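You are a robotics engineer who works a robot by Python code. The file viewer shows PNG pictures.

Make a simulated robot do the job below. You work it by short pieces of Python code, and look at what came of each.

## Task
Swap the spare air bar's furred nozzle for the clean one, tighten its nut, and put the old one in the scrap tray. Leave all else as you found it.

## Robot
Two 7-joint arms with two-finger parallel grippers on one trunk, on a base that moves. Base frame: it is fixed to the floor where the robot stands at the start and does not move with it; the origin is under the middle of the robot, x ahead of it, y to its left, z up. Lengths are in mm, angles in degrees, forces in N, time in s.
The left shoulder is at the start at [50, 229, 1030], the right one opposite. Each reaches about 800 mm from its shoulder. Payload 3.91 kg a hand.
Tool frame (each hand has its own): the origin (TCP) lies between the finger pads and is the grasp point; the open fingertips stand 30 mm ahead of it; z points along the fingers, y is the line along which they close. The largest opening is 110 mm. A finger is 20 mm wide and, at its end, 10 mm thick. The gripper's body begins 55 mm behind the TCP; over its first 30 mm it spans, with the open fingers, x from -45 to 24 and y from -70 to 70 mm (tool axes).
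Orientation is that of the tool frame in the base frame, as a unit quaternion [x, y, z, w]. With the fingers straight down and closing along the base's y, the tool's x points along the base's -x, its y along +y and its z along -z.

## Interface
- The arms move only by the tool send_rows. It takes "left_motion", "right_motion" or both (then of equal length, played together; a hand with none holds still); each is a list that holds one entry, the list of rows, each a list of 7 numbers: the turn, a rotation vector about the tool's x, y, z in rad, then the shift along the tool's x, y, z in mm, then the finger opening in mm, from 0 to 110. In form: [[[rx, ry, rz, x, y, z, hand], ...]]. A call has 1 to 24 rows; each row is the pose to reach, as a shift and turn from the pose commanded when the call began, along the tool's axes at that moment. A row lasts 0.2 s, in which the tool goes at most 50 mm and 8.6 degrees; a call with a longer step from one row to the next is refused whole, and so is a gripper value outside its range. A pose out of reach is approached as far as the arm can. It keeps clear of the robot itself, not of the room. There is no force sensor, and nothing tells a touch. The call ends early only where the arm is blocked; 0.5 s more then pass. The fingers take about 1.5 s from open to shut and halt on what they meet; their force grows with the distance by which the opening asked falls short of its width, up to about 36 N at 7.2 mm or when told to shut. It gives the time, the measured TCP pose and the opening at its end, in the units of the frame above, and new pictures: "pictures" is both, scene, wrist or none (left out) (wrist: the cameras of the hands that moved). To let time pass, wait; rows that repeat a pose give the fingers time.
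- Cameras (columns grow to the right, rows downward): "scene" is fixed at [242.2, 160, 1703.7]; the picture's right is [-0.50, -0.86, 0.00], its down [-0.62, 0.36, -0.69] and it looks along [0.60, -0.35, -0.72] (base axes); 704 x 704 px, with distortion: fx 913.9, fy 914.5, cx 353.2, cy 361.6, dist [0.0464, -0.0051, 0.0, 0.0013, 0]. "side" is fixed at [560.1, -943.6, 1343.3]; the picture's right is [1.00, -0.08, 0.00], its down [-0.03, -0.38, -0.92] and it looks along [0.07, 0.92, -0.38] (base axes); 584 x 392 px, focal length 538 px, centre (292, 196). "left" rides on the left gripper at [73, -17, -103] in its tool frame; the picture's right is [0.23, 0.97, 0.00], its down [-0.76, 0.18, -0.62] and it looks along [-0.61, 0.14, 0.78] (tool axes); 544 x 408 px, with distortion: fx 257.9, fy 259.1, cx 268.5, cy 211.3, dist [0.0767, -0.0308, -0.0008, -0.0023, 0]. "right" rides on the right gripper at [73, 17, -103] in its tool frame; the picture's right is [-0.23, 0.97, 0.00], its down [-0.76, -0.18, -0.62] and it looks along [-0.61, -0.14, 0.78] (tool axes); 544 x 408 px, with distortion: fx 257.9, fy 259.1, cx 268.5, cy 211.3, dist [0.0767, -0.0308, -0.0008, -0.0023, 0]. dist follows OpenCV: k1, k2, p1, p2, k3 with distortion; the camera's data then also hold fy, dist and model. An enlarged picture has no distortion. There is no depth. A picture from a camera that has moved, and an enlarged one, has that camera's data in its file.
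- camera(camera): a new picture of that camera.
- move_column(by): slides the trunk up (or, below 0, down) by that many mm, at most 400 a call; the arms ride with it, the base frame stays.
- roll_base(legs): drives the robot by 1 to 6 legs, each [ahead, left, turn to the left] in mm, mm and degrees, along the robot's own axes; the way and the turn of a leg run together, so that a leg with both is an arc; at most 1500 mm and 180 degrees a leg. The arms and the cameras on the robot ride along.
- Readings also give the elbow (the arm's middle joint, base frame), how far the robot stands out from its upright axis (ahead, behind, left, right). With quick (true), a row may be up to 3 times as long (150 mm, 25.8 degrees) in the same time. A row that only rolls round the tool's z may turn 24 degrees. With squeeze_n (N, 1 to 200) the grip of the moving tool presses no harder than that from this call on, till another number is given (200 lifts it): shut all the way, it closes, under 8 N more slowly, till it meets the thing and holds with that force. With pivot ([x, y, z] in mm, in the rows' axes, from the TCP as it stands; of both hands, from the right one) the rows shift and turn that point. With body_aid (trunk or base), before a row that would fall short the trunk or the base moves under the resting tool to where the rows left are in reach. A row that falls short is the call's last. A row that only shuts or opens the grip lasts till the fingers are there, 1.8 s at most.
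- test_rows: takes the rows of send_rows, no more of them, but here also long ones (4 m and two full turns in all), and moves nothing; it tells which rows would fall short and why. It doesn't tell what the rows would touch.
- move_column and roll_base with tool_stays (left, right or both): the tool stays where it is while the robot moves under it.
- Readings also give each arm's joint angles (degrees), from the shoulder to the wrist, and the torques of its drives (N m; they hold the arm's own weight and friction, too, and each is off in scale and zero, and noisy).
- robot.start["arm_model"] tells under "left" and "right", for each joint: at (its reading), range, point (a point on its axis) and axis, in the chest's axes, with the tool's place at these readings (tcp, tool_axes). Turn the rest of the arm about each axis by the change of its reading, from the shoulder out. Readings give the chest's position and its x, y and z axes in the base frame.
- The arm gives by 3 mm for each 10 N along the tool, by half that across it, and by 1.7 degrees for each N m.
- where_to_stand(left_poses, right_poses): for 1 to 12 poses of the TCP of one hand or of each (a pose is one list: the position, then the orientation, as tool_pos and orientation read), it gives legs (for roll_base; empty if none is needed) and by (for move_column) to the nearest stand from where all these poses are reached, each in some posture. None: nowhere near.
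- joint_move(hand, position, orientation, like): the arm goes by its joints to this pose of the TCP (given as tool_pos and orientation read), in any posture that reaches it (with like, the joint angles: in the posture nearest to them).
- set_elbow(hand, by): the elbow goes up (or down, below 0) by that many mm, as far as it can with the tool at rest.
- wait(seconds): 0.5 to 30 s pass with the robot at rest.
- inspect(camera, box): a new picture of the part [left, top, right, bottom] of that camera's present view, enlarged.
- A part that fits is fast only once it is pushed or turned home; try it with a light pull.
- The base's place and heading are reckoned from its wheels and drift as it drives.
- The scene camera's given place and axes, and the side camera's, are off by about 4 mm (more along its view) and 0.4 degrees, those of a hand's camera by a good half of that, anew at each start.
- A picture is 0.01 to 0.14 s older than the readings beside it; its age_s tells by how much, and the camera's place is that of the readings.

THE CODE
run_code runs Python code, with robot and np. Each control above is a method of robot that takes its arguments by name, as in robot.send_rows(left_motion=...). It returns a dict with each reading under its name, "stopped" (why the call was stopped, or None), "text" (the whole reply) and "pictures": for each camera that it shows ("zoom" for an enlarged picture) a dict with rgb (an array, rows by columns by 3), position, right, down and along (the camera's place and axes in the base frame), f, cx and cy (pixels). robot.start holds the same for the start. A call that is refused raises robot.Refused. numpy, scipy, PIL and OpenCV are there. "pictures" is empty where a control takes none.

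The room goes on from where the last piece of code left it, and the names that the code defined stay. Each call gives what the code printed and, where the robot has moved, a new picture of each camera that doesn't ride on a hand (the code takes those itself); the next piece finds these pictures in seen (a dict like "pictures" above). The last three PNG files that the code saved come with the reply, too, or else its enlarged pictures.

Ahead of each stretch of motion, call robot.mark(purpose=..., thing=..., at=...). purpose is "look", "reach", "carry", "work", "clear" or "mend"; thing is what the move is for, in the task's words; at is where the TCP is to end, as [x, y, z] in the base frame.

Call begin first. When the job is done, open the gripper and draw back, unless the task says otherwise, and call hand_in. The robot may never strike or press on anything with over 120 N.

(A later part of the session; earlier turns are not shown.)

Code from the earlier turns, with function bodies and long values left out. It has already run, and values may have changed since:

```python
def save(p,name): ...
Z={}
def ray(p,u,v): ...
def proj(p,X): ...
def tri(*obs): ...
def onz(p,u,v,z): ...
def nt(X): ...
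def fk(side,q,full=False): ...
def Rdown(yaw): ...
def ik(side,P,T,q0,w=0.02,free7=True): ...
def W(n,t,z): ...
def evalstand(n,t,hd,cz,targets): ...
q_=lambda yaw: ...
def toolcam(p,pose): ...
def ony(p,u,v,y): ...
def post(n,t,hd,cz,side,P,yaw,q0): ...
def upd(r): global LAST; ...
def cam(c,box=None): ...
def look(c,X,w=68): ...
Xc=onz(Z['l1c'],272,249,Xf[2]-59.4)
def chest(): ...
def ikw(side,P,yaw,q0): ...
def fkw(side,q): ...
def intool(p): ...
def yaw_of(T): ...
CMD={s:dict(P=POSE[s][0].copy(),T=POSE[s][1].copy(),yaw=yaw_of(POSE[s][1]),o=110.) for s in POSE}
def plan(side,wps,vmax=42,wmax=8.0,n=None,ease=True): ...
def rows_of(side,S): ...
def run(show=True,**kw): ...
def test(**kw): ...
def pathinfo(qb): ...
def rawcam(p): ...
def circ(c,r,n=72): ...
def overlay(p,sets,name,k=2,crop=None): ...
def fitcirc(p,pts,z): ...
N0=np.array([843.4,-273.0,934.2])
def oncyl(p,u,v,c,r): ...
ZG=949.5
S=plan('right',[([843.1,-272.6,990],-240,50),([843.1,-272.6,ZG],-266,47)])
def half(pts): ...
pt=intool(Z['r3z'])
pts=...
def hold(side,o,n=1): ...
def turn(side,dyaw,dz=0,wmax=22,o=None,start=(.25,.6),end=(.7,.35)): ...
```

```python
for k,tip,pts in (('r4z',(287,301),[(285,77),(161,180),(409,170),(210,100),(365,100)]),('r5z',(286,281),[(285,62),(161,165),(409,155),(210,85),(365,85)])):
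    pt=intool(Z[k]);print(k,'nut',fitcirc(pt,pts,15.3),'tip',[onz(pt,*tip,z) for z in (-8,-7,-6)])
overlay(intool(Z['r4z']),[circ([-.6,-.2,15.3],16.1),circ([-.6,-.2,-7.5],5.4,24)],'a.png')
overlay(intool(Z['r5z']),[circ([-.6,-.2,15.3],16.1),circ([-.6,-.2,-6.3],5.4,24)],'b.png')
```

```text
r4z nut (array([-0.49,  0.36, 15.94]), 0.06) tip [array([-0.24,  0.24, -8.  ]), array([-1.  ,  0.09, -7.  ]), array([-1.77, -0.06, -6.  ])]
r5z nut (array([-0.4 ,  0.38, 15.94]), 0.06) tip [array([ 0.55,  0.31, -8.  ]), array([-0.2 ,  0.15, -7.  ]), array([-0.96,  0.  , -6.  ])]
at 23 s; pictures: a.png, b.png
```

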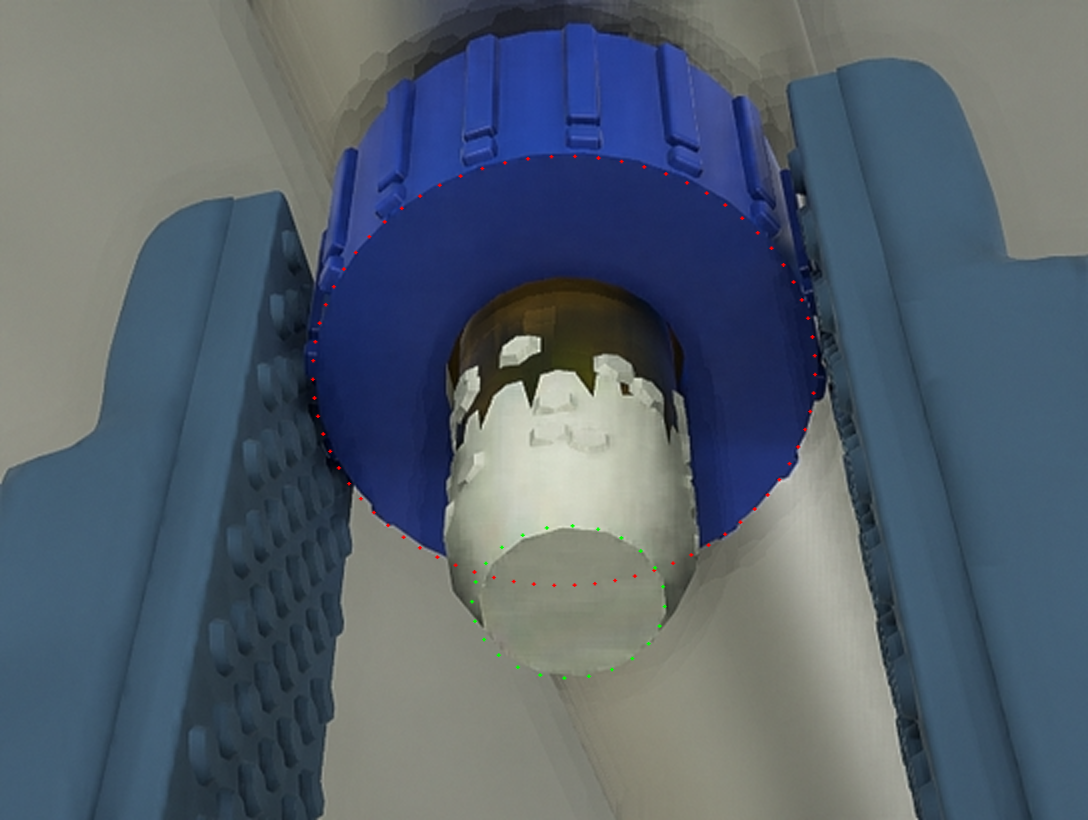

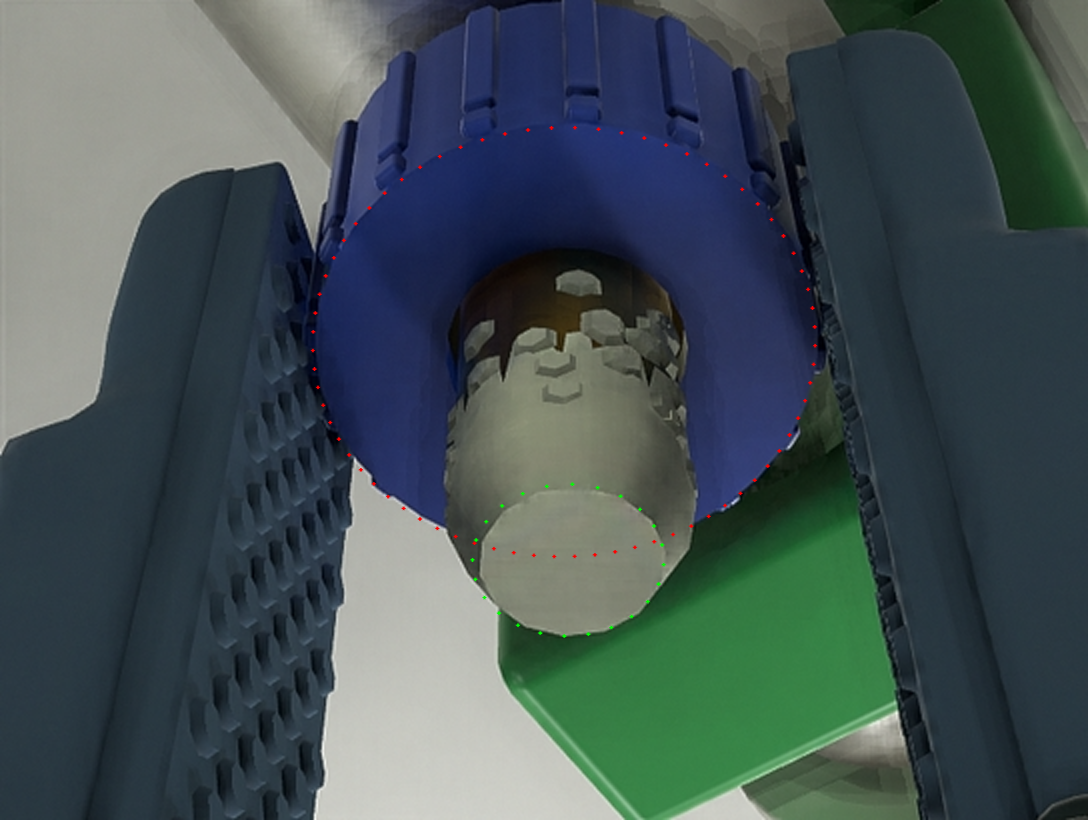

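```python
C=np.array([843.1,-272.05]);PITCH=2.4
def turnc(side,dyaw,dz,ecc=(0,0),C=None,**kw):
    S=turn(side,dyaw,dz,**kw);c=CMD[side]
    ideal=lambda y:C-(Rdown(y)@np.r_[ecc,0])[:2]
    err=c['P'][:2]-ideal(c['yaw'])
    for i,s in enumerate(S): s[:2]=ideal(s[3])+err*max(0,1-(i+1)/4)
    return S
BOX=[208,122,338,220]
def rise(name=None):
    p=cam('right',BOX)
    if name: Z[name]=p
    return p
S=turnc('right',168,1.1+1.8,(-.55,0),C)
print(test(right=S))
r=run(right=S)
p=rise('r6z');overlay(intool(p),[circ([-.6,-.2,15.3],16.1),circ([-.6,-.2,-5.3],5.4,24)],'a.png')
save(cam('side',[405,235,505,305]),'c.png')
```

```text
every row is in reach
right t 25.4 cmd [ 842.89 -272.56  953.6    67.      0.  ] | meas [ 843.5 -272.3  951.4] 67.41 z [-0.0033, -0.0022] open 33.0 q [100.6, 16.4, -100.5, 93.6, -80.0, 82.0, -161.4] tq [16.43, 2.51, 7.92, -2.51, -0.52, 0.6, -0.04]
at 25 s; pictures: scene, side, a.png, c.png
```

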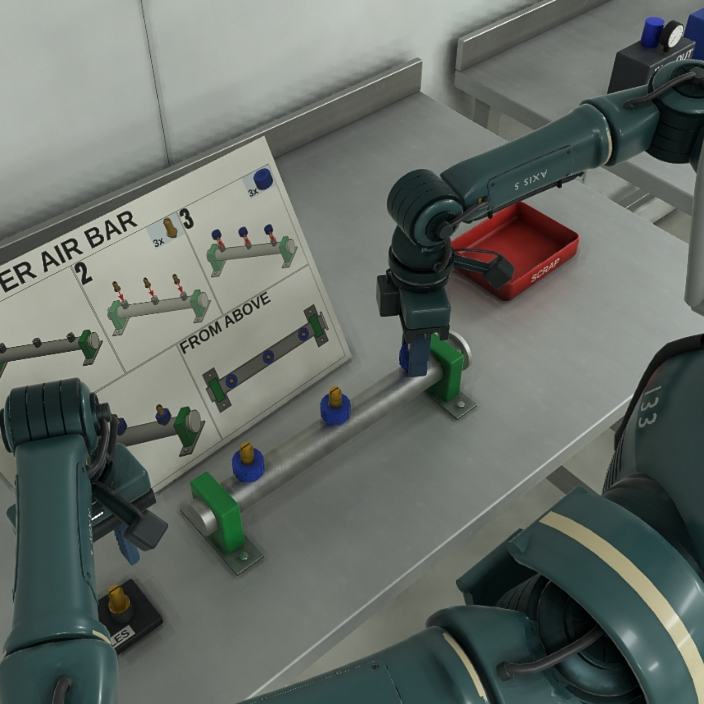

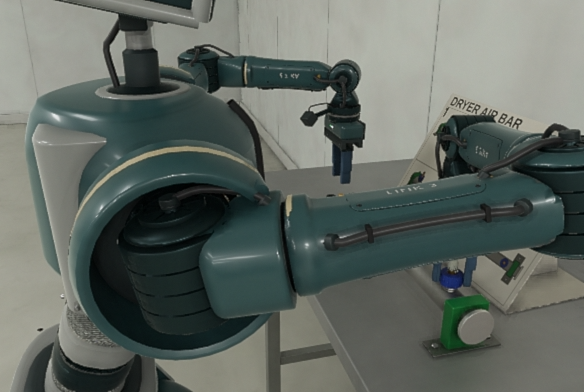

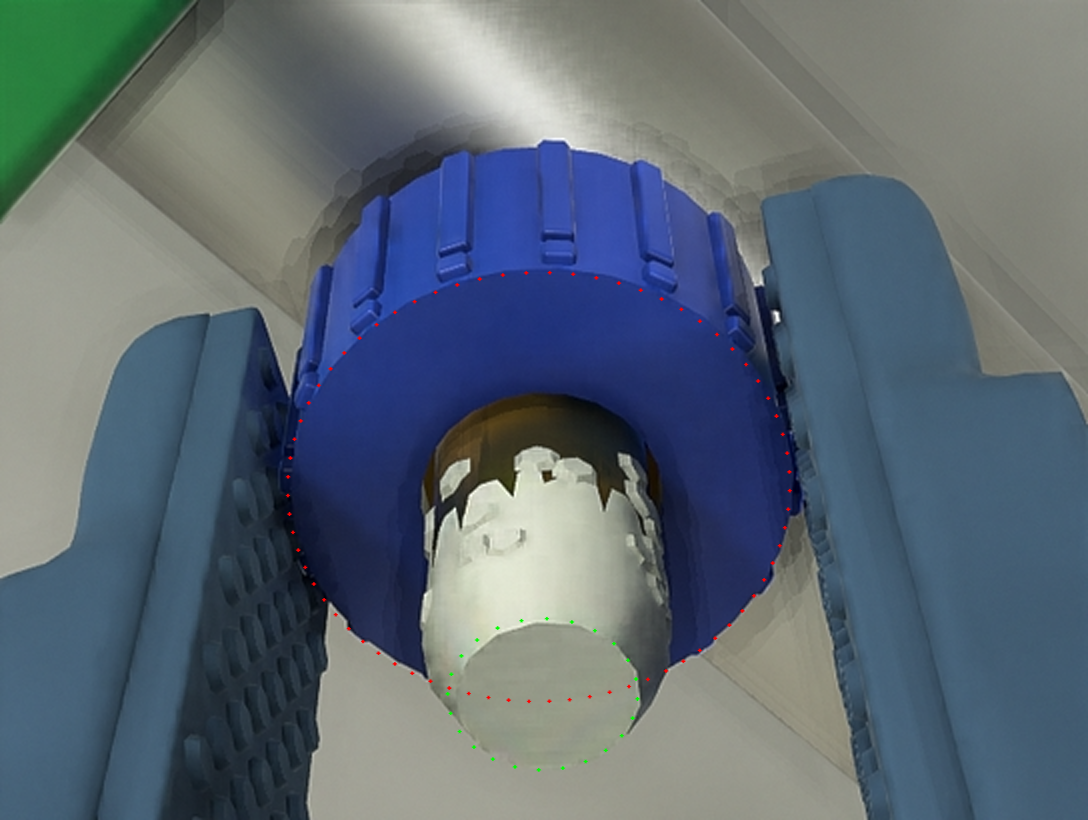

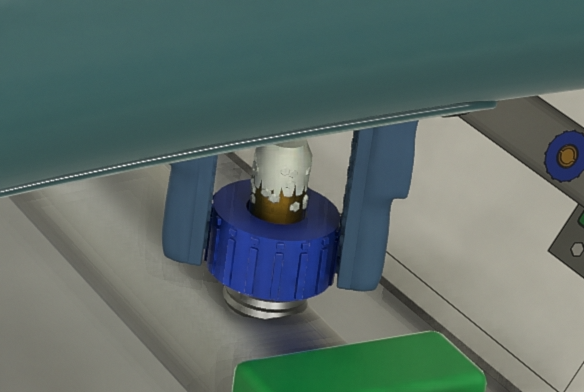

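```python
def rewind(side,dyaw,z,C,o=44):
    c=CMD[side];S0=hold(side,o)
    S=turnc(side,dyaw,z-c['P'][2],(0,0),C,o=o,wmax=23.5,start=(.5,),end=(.8,.4))
    S2=S[-1:].copy();S2[:,4]=0
    return np.vstack([S0,S,S2])
robot.mark(purpose='work',thing="unscrew the furred nozzle's nut",at=[843.1,-272.05,954.])
S=rewind('right',-337.5,951.7,C);print(len(S),test(right=S))
r=run(right=S)
p=rise('r7z');overlay(intool(p),[circ([0,-.2,15.3],16.1),circ([0,-.2,-5.3],5.4,24)],'a.png')
```

```text
18 every row is in reach
right t 30.1 cmd [ 843.1  -272.05  951.7  -270.5     0.  ] | meas [ 843.8 -271.6  951.6] 89.19 z [-0.0042, 0.0014] open 32.0 q [126.4, 2.9, -134.0, 93.4, -46.6, 55.1, 162.5] tq [13.6, 2.52, 2.86, -4.81, -0.5, 0.04, 0.0]
at 30 s; pictures: scene, side, a.png
```

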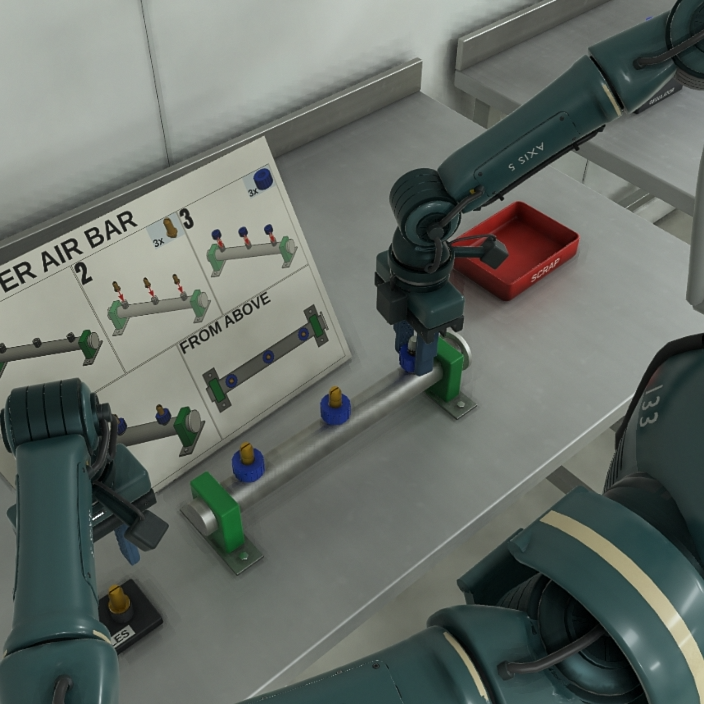

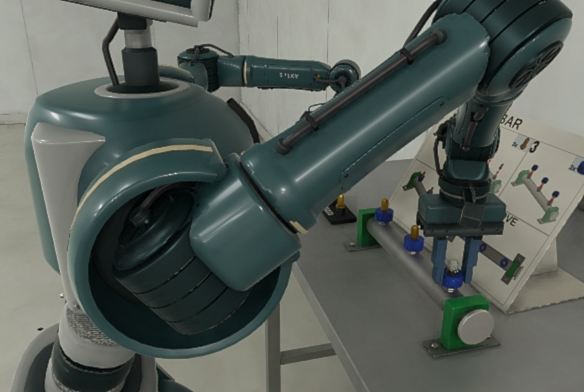

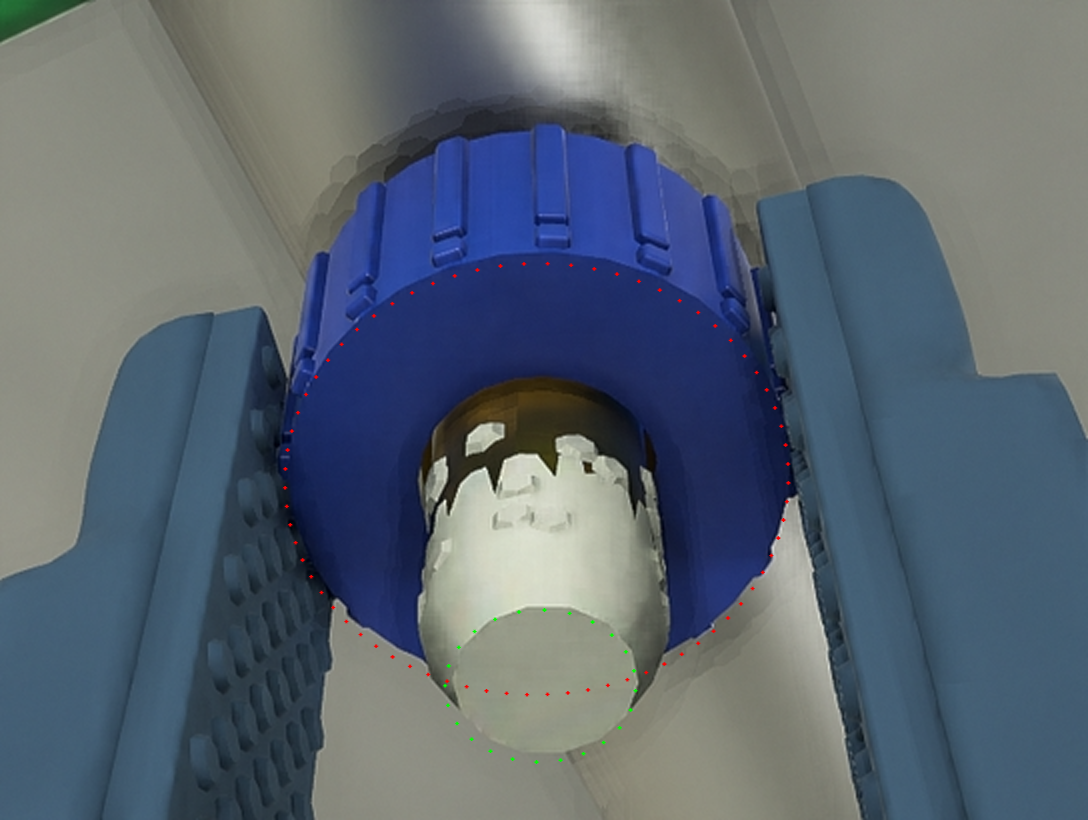

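```python
C=np.array([843.35,-272.1])
S=turnc('right',337.5,2.25+1.8,(0.1,0),C,start=(.4,.8),end=(.7,.35));print(len(S))
r=run(right=S)
p=rise('r8z');overlay(intool(p),[circ([0.1,-.2,16],16.1),circ([0.1,-.2,-2.3],5.4,24)],'a.png')
save(cam('side',[405,235,505,305]),'c.png')
```

```text
18
right t 34.1 cmd [ 843.39 -272.01  955.75   67.      0.  ] | meas [ 843.2 -271.5  954.1] 67.25 z [-0.0022, 0.0033] open 32.0 q [100.3, 16.5, -99.7, 93.5, -80.3, 82.6, -161.2] tq [15.66, 2.54, 7.23, -2.65, -0.72, 0.48, -0.03]
at 34 s; pictures: scene, side, a.png, c.png
```

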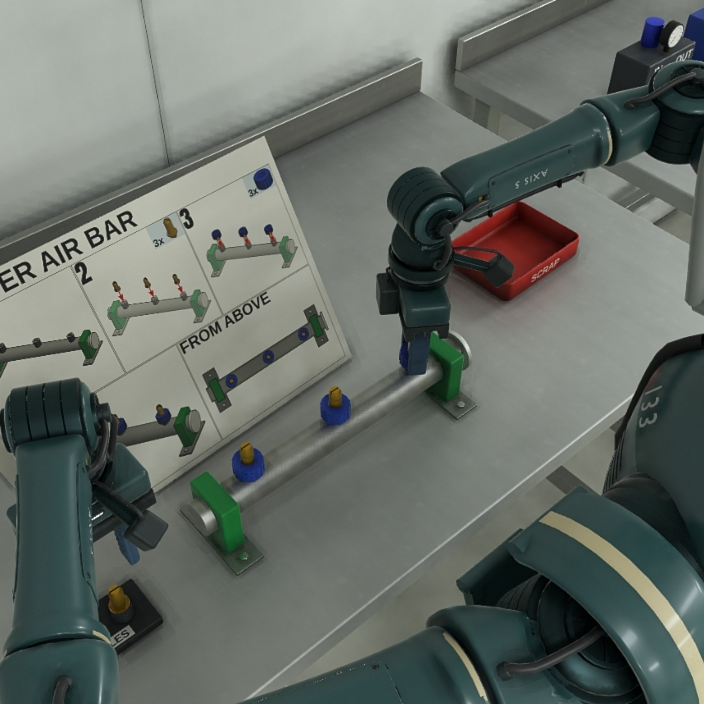

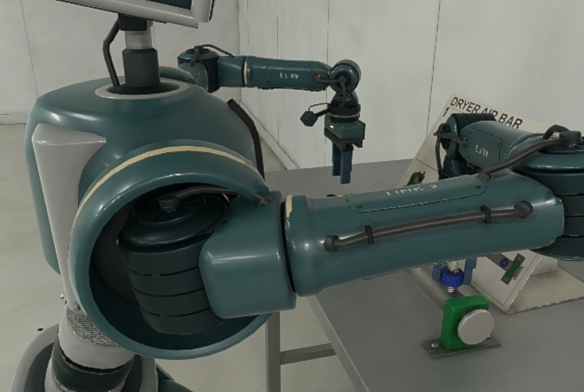

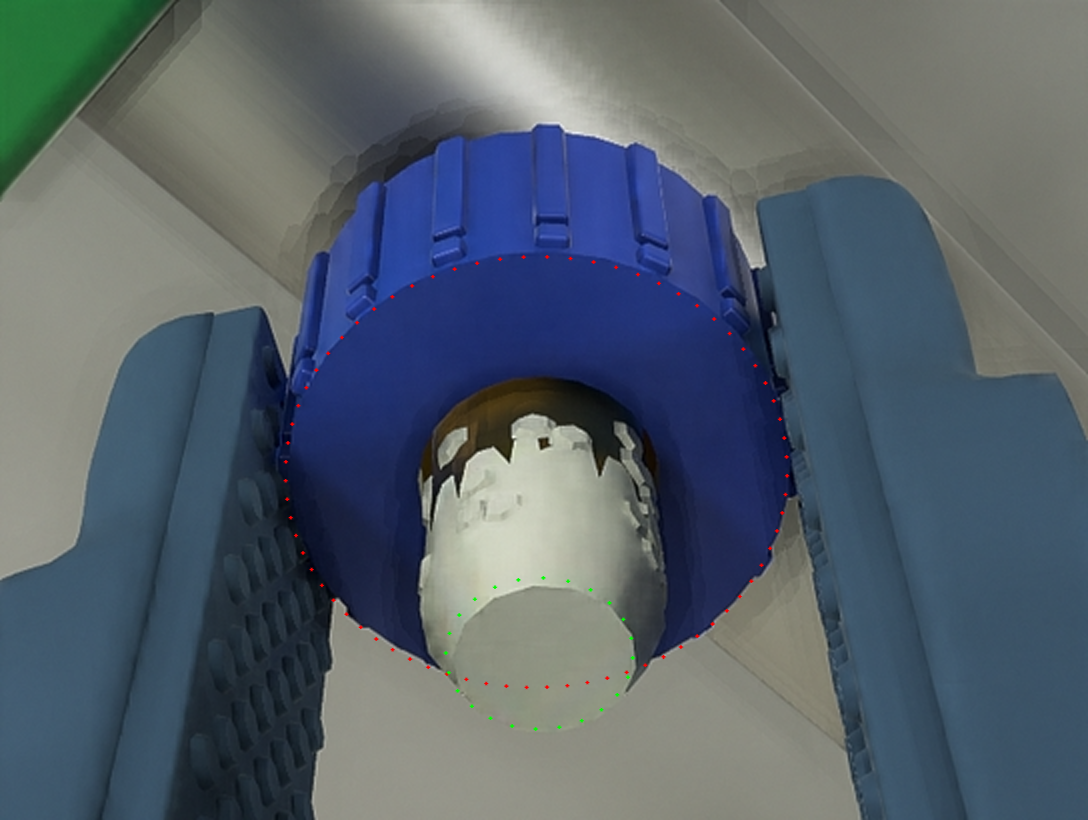

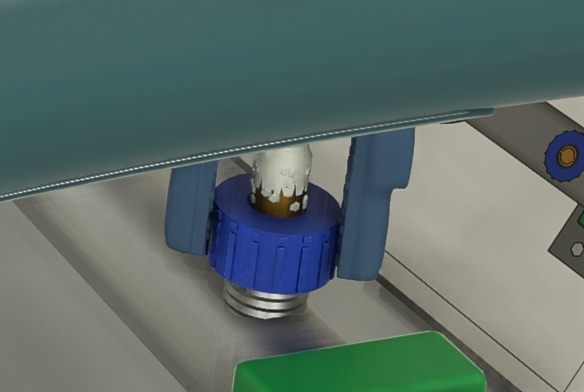

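```python
S=rewind('right',-337.5,953.6,C)
r=run(right=S)
S=turnc('right',337.5,2.25+2.0,(0,0),C,start=(.4,.8),end=(.7,.35))
r=run(right=S)
p=rise('r9z');overlay(intool(p),[circ([0.1,-.2,16],16.1),circ([0.1,-.2,-0.4],5.4,24)],'a.png')
save(cam('side',[405,235,505,305]),'c.png')
```

```text
right t 38.8 cmd [ 843.35 -272.1   953.6  -270.5     0.  ] | meas [ 841.9 -272.7  954.2] 89.35 z [0.0028, 0.0028] open 32.7 q [126.6, 3.6, -133.4, 94.0, -47.7, 55.5, 163.2] tq [12.71, 2.6, 3.81, -3.84, -0.08, -0.05, 0.0]
right t 42.8 cmd [ 843.35 -272.1   957.85   67.      0.  ] | meas [ 842.1 -272.9  954.8] 67.0 z [-0.0039, -0.005] open 32.7 q [100.5, 16.4, -100.0, 93.5, -80.1, 82.7, -160.9] tq [16.98, 0.89, 8.27, -2.81, -0.92, -0.48, -0.02]
at 43 s; pictures: scene, side, a.png, c.png
```

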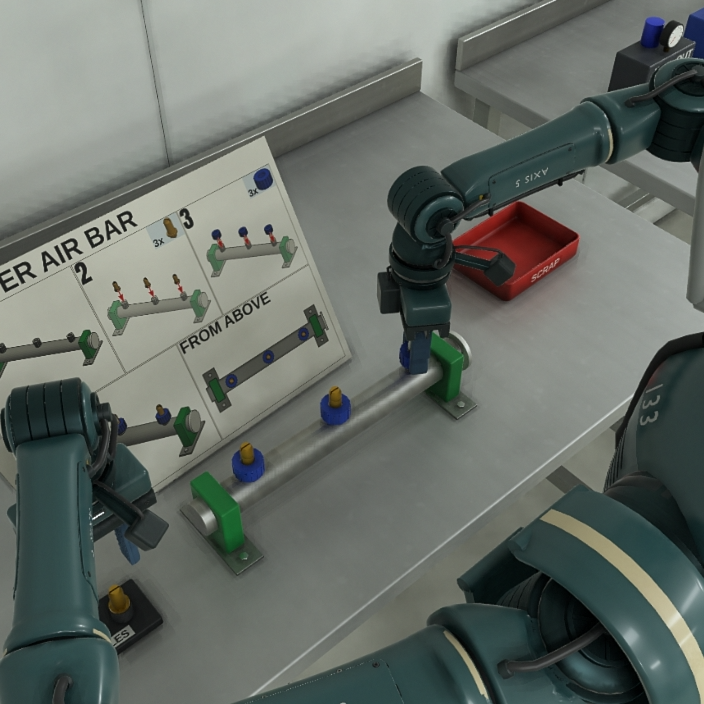

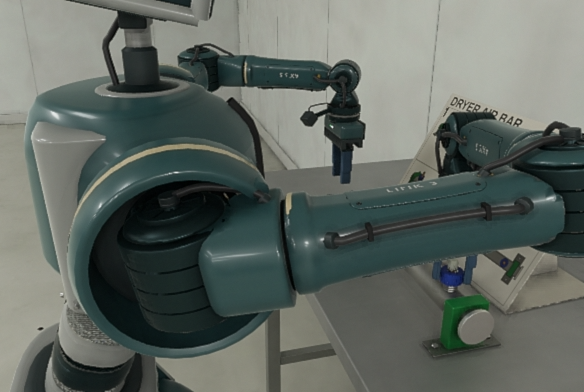

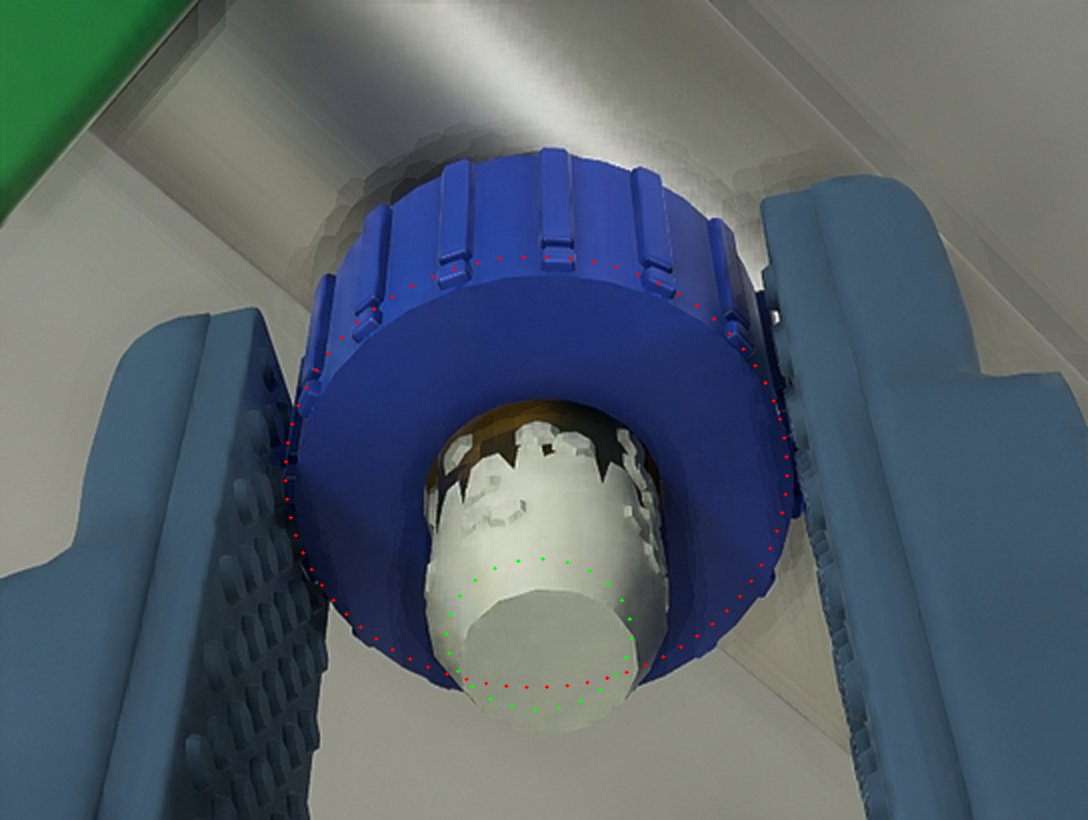

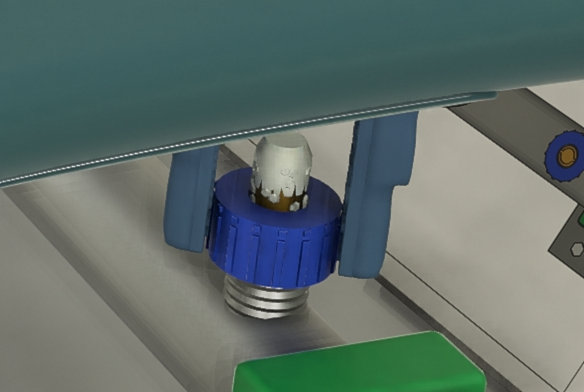

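```python
C=np.array([843.2,-272.15])
S=rewind('right',-337.5,956.0,C)
r=run(right=S)
S=turnc('right',337.5,2.2+2.0,(0,0),C,start=(.4,.8),end=(.7,.35))
r=run(right=S)
p=rise('r10z');overlay(intool(p),[circ([-.4,-.2,15.5],16.1),circ([-.4,-.2,1.3],5.4,24)],'a.png')
save(cam('side',[405,235,505,305]),'c.png')
```

```text
right t 47.5 cmd [ 843.2  -272.15  956.   -270.5     0.  ] | meas [ 842.6 -272.4  955.2] 89.6 z [0.0014, 0.0014] open 33.3 q [125.8, 4.2, -132.1, 93.7, -49.1, 56.7, 163.8] tq [13.2, 2.39, 3.8, -3.9, -0.25, -0.15, 0.03]
right t 51.5 cmd [ 843.2  -272.15  960.2    67.      0.  ] | meas [ 843.4 -272.4  960. ] 67.0 z [0.0028, -0.0006] open 33.3 q [100.1, 16.6, -99.0, 93.6, -80.7, 83.4, -160.9] tq [14.01, 0.56, 6.12, -1.01, -0.16, 0.04, -0.02]
at 52 s; pictures: scene, side, a.png, c.png
```

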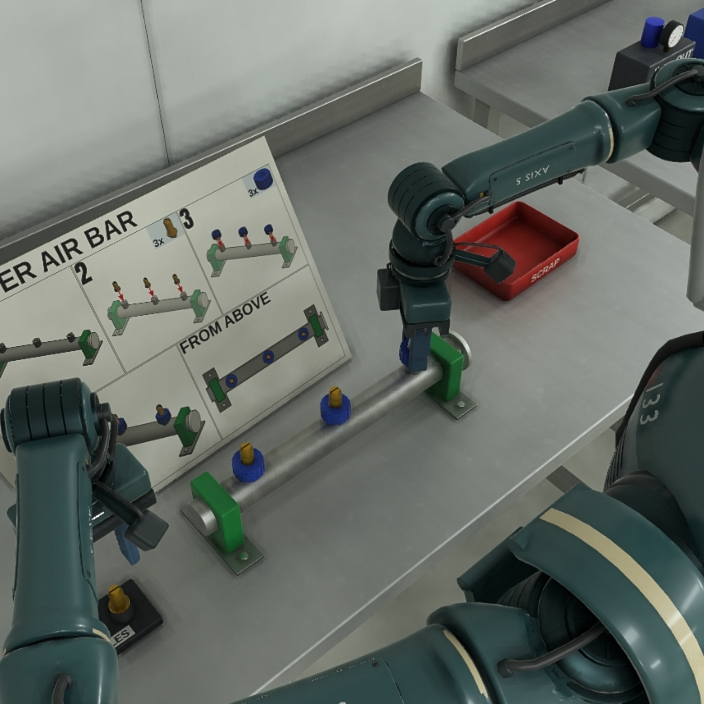

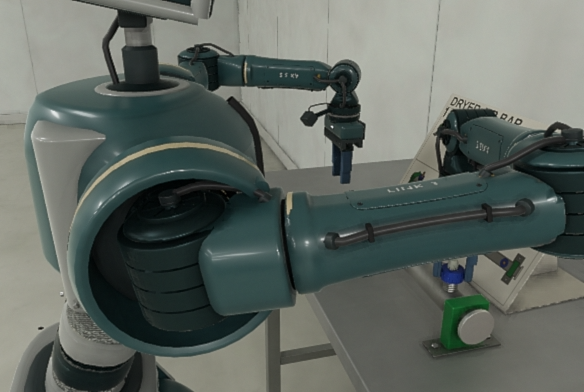

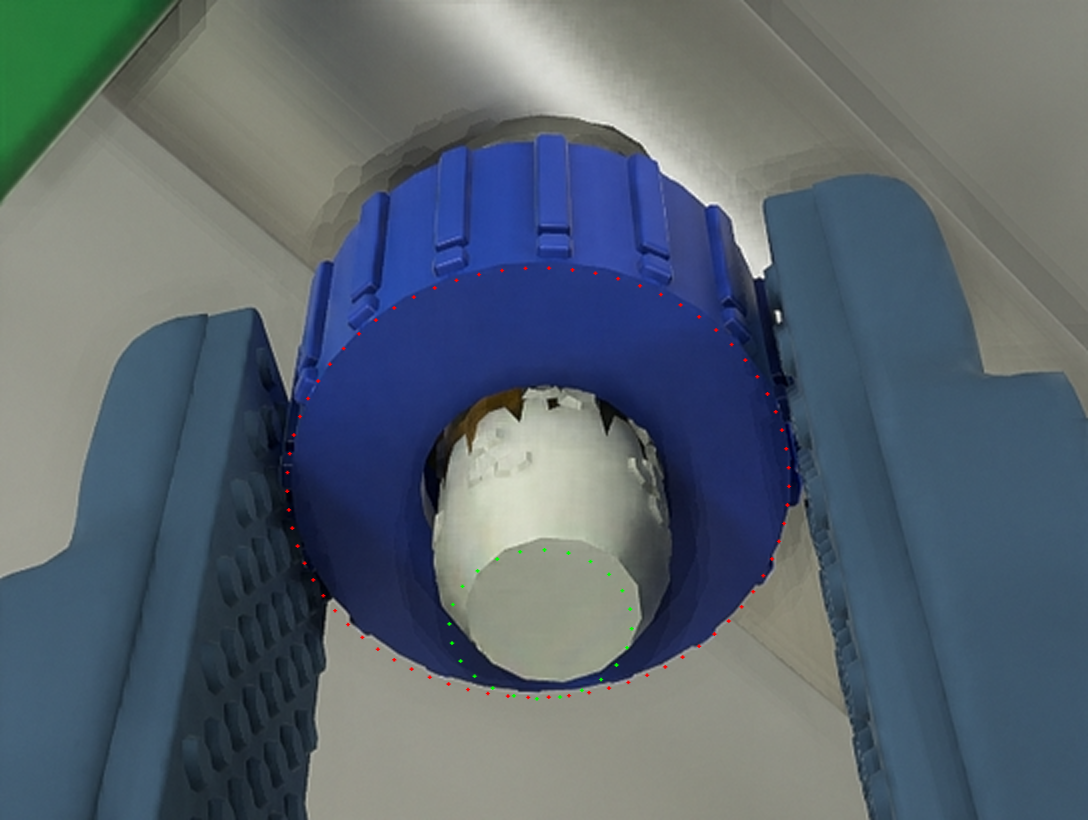

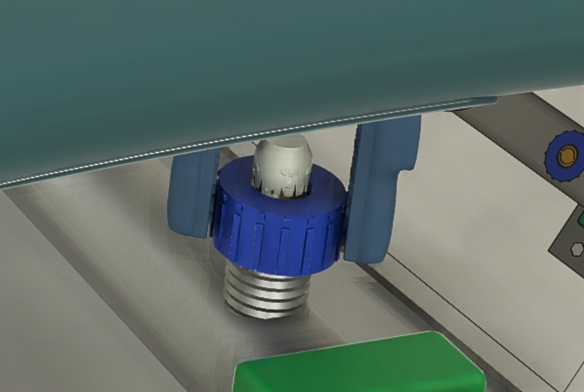

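```python
robot.mark(purpose='carry',thing='the nut, off the furred nozzle',at=[842.8,-272.0,1000.])
S=plan('right',[([842.8,-272.0,968],67,0),([842.8,-272.0,1000],67,0)],vmax=9)
print(len(S));r=run(right=S)
p=rise('r11z');save(p,'a.png')
save(cam('side',[405,235,505,305]),'c.png')
Z['s11']=cam('scene',[370,310,490,430]);save(Z['s11'],'b.png')
```

```text
6
right t 53.2 cmd [ 842.8 -272.  1000.    67.     0. ] | meas [ 844.8 -271.7 1001.2] 67.0 z [0.0028, -0.0006] open 33.3 q [103.5, 16.6, -96.0, 92.5, -77.3, 87.5, -161.5] tq [14.1, 0.73, 6.38, -1.26, 0.04, 0.04, 0.01]
at 53 s; pictures: scene, side, a.png, c.png, b.png
```

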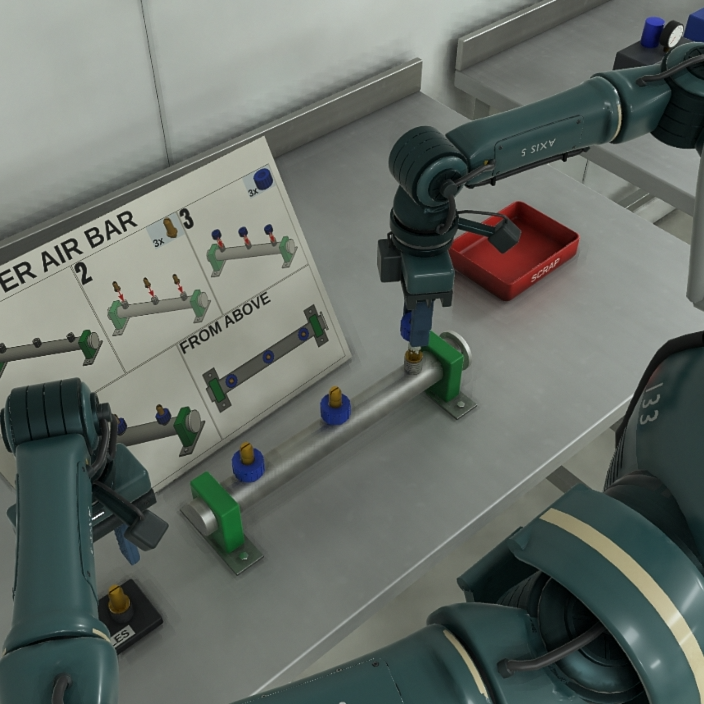

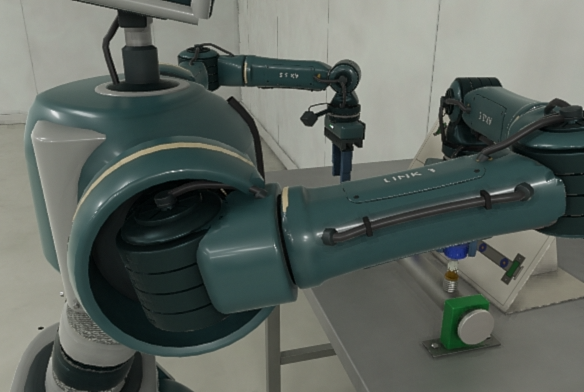

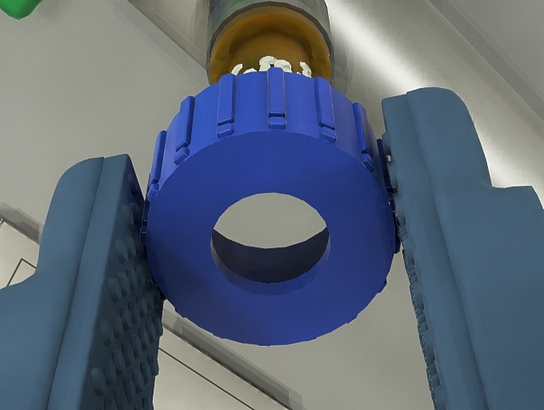

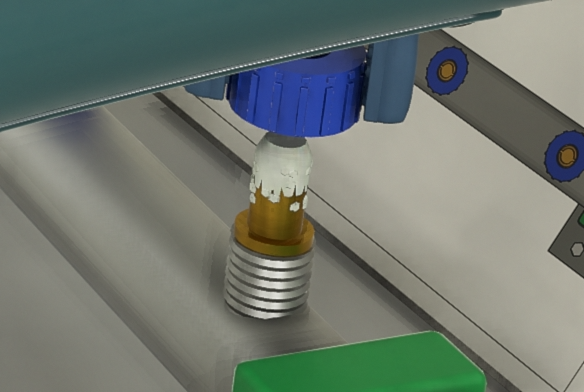

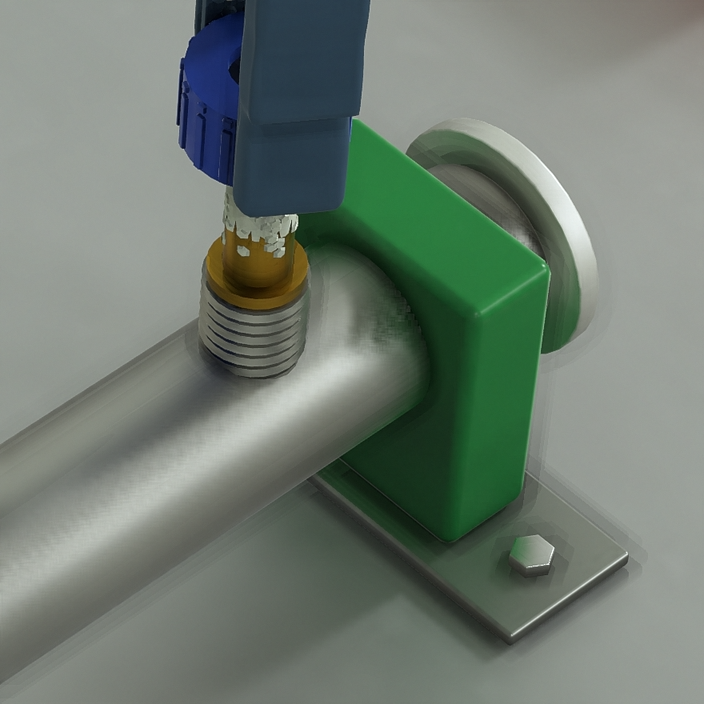

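```python
Z['r11']=cam('right');save(Z['r11'],'r.png')
Z['r11b']=look('right',[843.2,-272.3,935],90);save(Z['r11b'],'b.png')
B=onz(Z['r2g'],160,143,848);print(B,proj(Z['r11'],B),proj(Z['r3'],B))
Z['r11c']=look('right',B,90);save(Z['r11c'],'c.png')
```

```text
[ 893.76 -309.11  848.  ] [[203.84 103.04]] [[191.61  82.51]]
at 53 s; pictures: r.png, b.png, c.png
```

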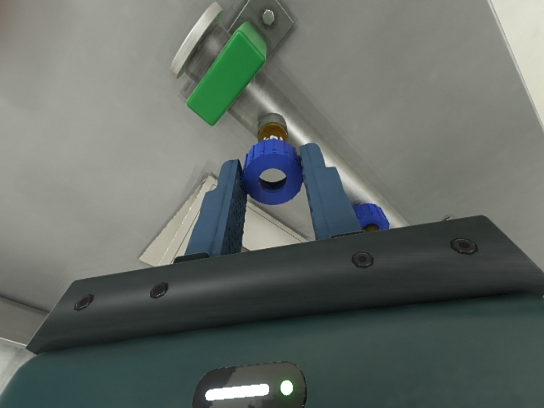

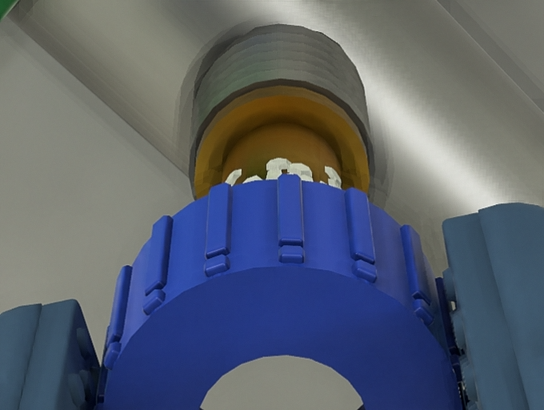

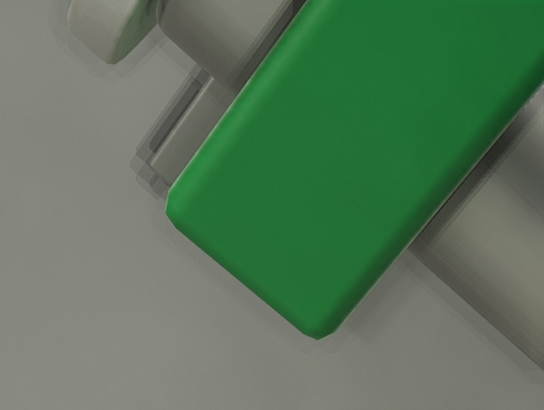

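```python
print(tri((Z['r11'],268,17),(Z['l1'],230,76.5),(Z['r1'],433,43),(Z['r3'],311,34)))
print(tri((Z['r11'],268,17),(Z['r1'],433,43)))
for k,uv in (('r11',(268,17)),('r3',(311,34))): print(onz(Z[k],*uv,848))
print('far bolt',onz(Z['r2g'],160,143,848))
F0=np.array([843.2,-272.2]); a=np.radians(10.8)
nb=np.array([np.cos(a),np.sin(a)]);tb=np.array([-np.sin(a),np.cos(a)])
ZT=840.5
PN=W(-75,-185,ZT+34.1);print(PN)
YN=35
S=plan('right',[(W(-25,-60,1003),57,0),(W(-70,-172,950),40,0),(PN+[0,0,25],YN,0),(PN+[0,0,6],YN,0)],vmax=32);print(S);print(test(right=S))
```

```text
(array([ 807.81, -323.99,  846.45]), [0.28, 1.96, 2.39, 0.55])
(array([ 808.86, -324.58,  848.59]), [1.09, 1.09])
[ 807.81 -324.32  848.  ]
[ 807.48 -323.96  848.  ]
far bolt [ 893.76 -309.11  848.  ]
[ 804.19 -467.98  874.6 ]
[[ 840.46 -283.45 1001.32   65.17    0.  ]
 [ 835.87 -306.06 1002.68   61.58    0.  ]
 [ 830.34 -333.57 1003.     57.34    0.  ]
 [ 824.64 -362.22 1000.08   53.33    0.  ]
 [ 818.61 -392.71  991.21   49.43    0.  ]
 [ 813.02 -421.22  977.98   45.71    0.  ]
 [ 808.62 -443.9   962.     42.24    0.  ]
 [ 806.08 -457.48  943.98   39.01    0.  ]
 [ 804.49 -466.34  915.59   35.69    0.  ]
 [ 804.19 -467.98  892.08   35.      0.  ]
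 [ 804.19 -467.98  880.6    35.      0.  ]]
every row is in reach
at 53 s; pictures: scene, side
```

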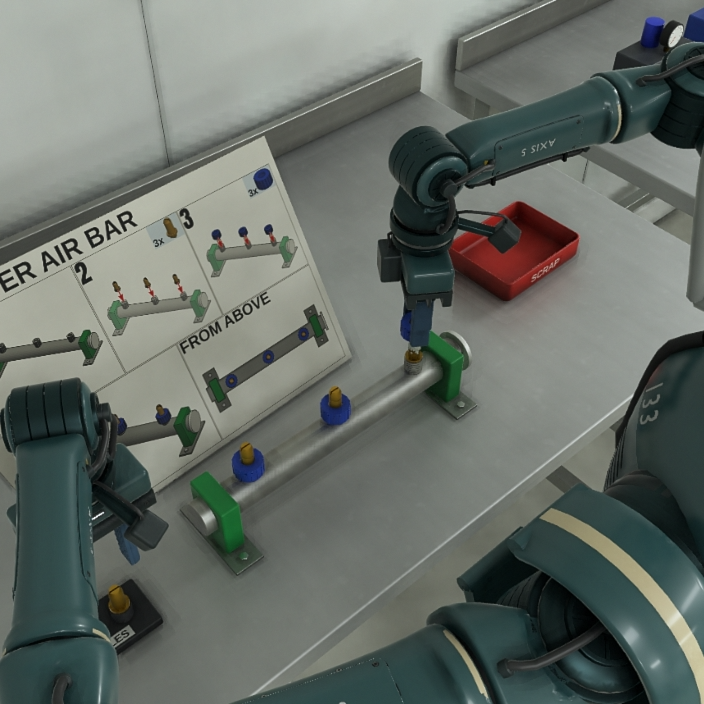

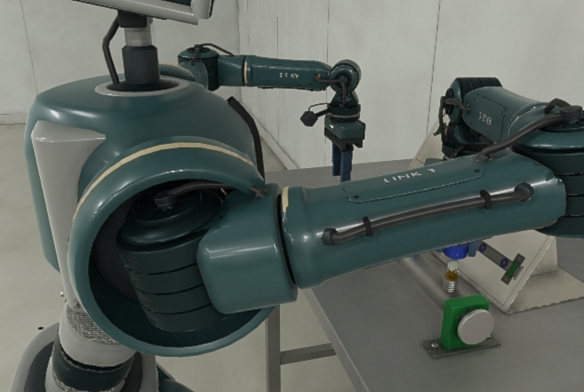

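```python
S=np.vstack([S,np.r_[PN+[0,0,2.5],YN,0],np.r_[PN+[0,0,0.3],YN,0],np.r_[PN+[0,0,-0.7],YN,0]])
robot.mark(purpose='carry',thing='the nut, to the bench',at=[float(v) for v in PN])
r=run(right=S)
p=rise('r12z');save(p,'a.png')
sc=cam('scene');uv=proj(sc,PN+[5,-3,-20])[0];print(uv)
save(cam('scene',[uv[0]-60,uv[1]-60,uv[0]+60,uv[1]+60]),'b.png')
```

```text
right t 56.1 cmd [ 804.19 -467.98  873.9    35.      0.  ] | meas [ 804.9 -469.4  874. ] 35.17 z [-0.0025, 0.0013] open 33.3 q [95.0, 53.3, -109.1, 122.8, -95.6, 75.7, -134.8] tq [9.15, -0.7, 4.78, 0.46, -0.1, -0.12, 0.06]
[557.2  366.24]
at 56 s; pictures: scene, side, a.png, b.png
```

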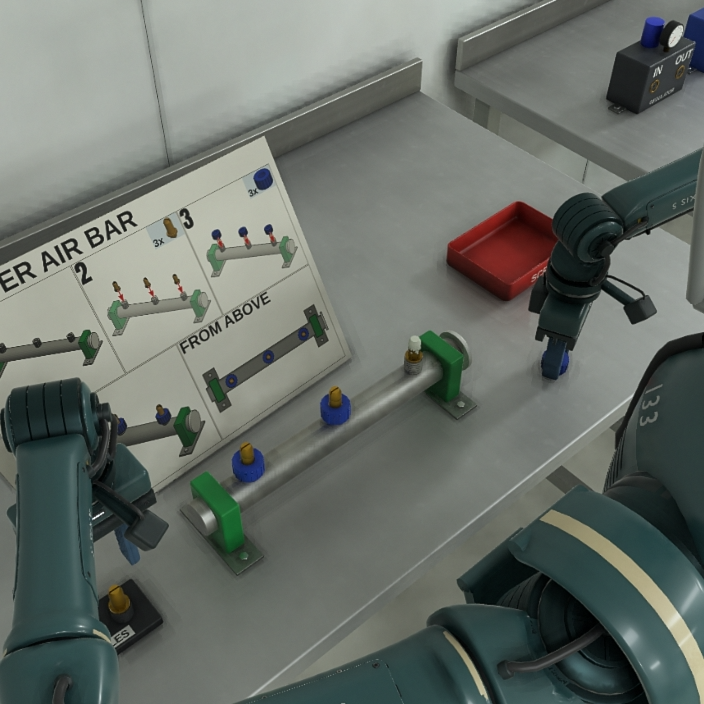

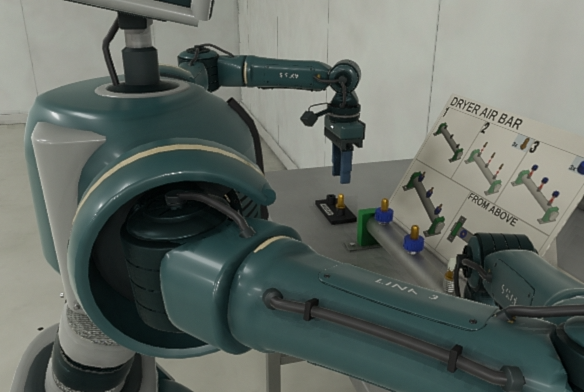

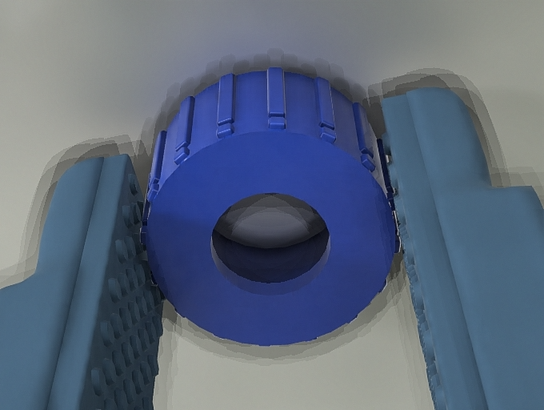

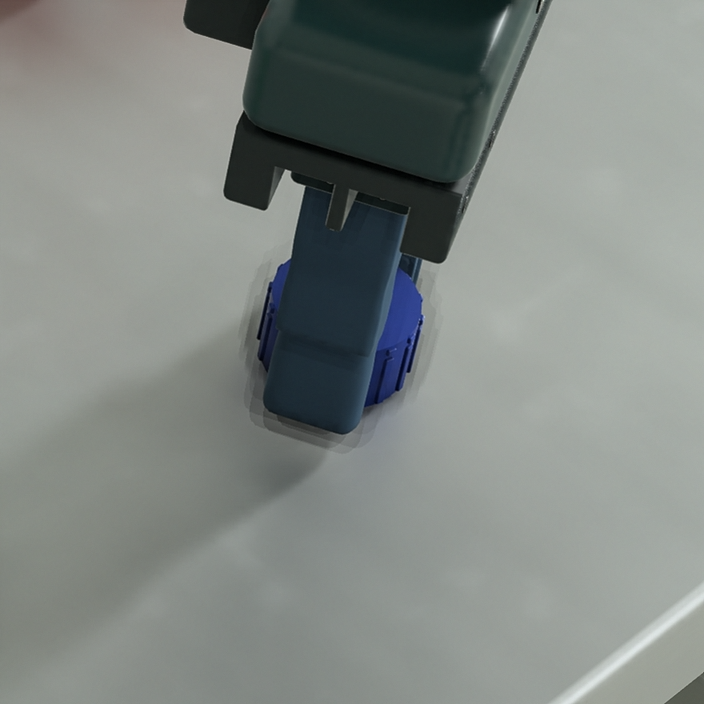

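```python
robot.mark(purpose='clear',thing='the nut',at=[float(v) for v in PN])
r=run(right=hold('right',46))
p=rise('r13z');overlay(intool(p),[circ([-.2,-.2,15.5],16.1)],'a.png')
Z['lh']=cam('left');Z['lhz']=look('left',Xc+[0,0,-15],68);overlay(Z['lhz'],[],'b.png')
Z['lhe']=look('left',Xc+[-12,63,-29],90);overlay(Z['lhe'],[],'c.png')
```

```text
right t 57.0 cmd [ 804.19 -467.98  873.9    35.     46.  ] | meas [ 804.8 -468.   872.3] 35.17 z [-0.0025, 0.0013] open 46.3 q [94.8, 53.3, -109.2, 122.8, -95.8, 75.6, -134.7] tq [10.4, -0.22, 5.5, 0.21, -0.01, -0.03, 0.01]
at 57 s; pictures: scene, side, a.png, b.png, c.png
```

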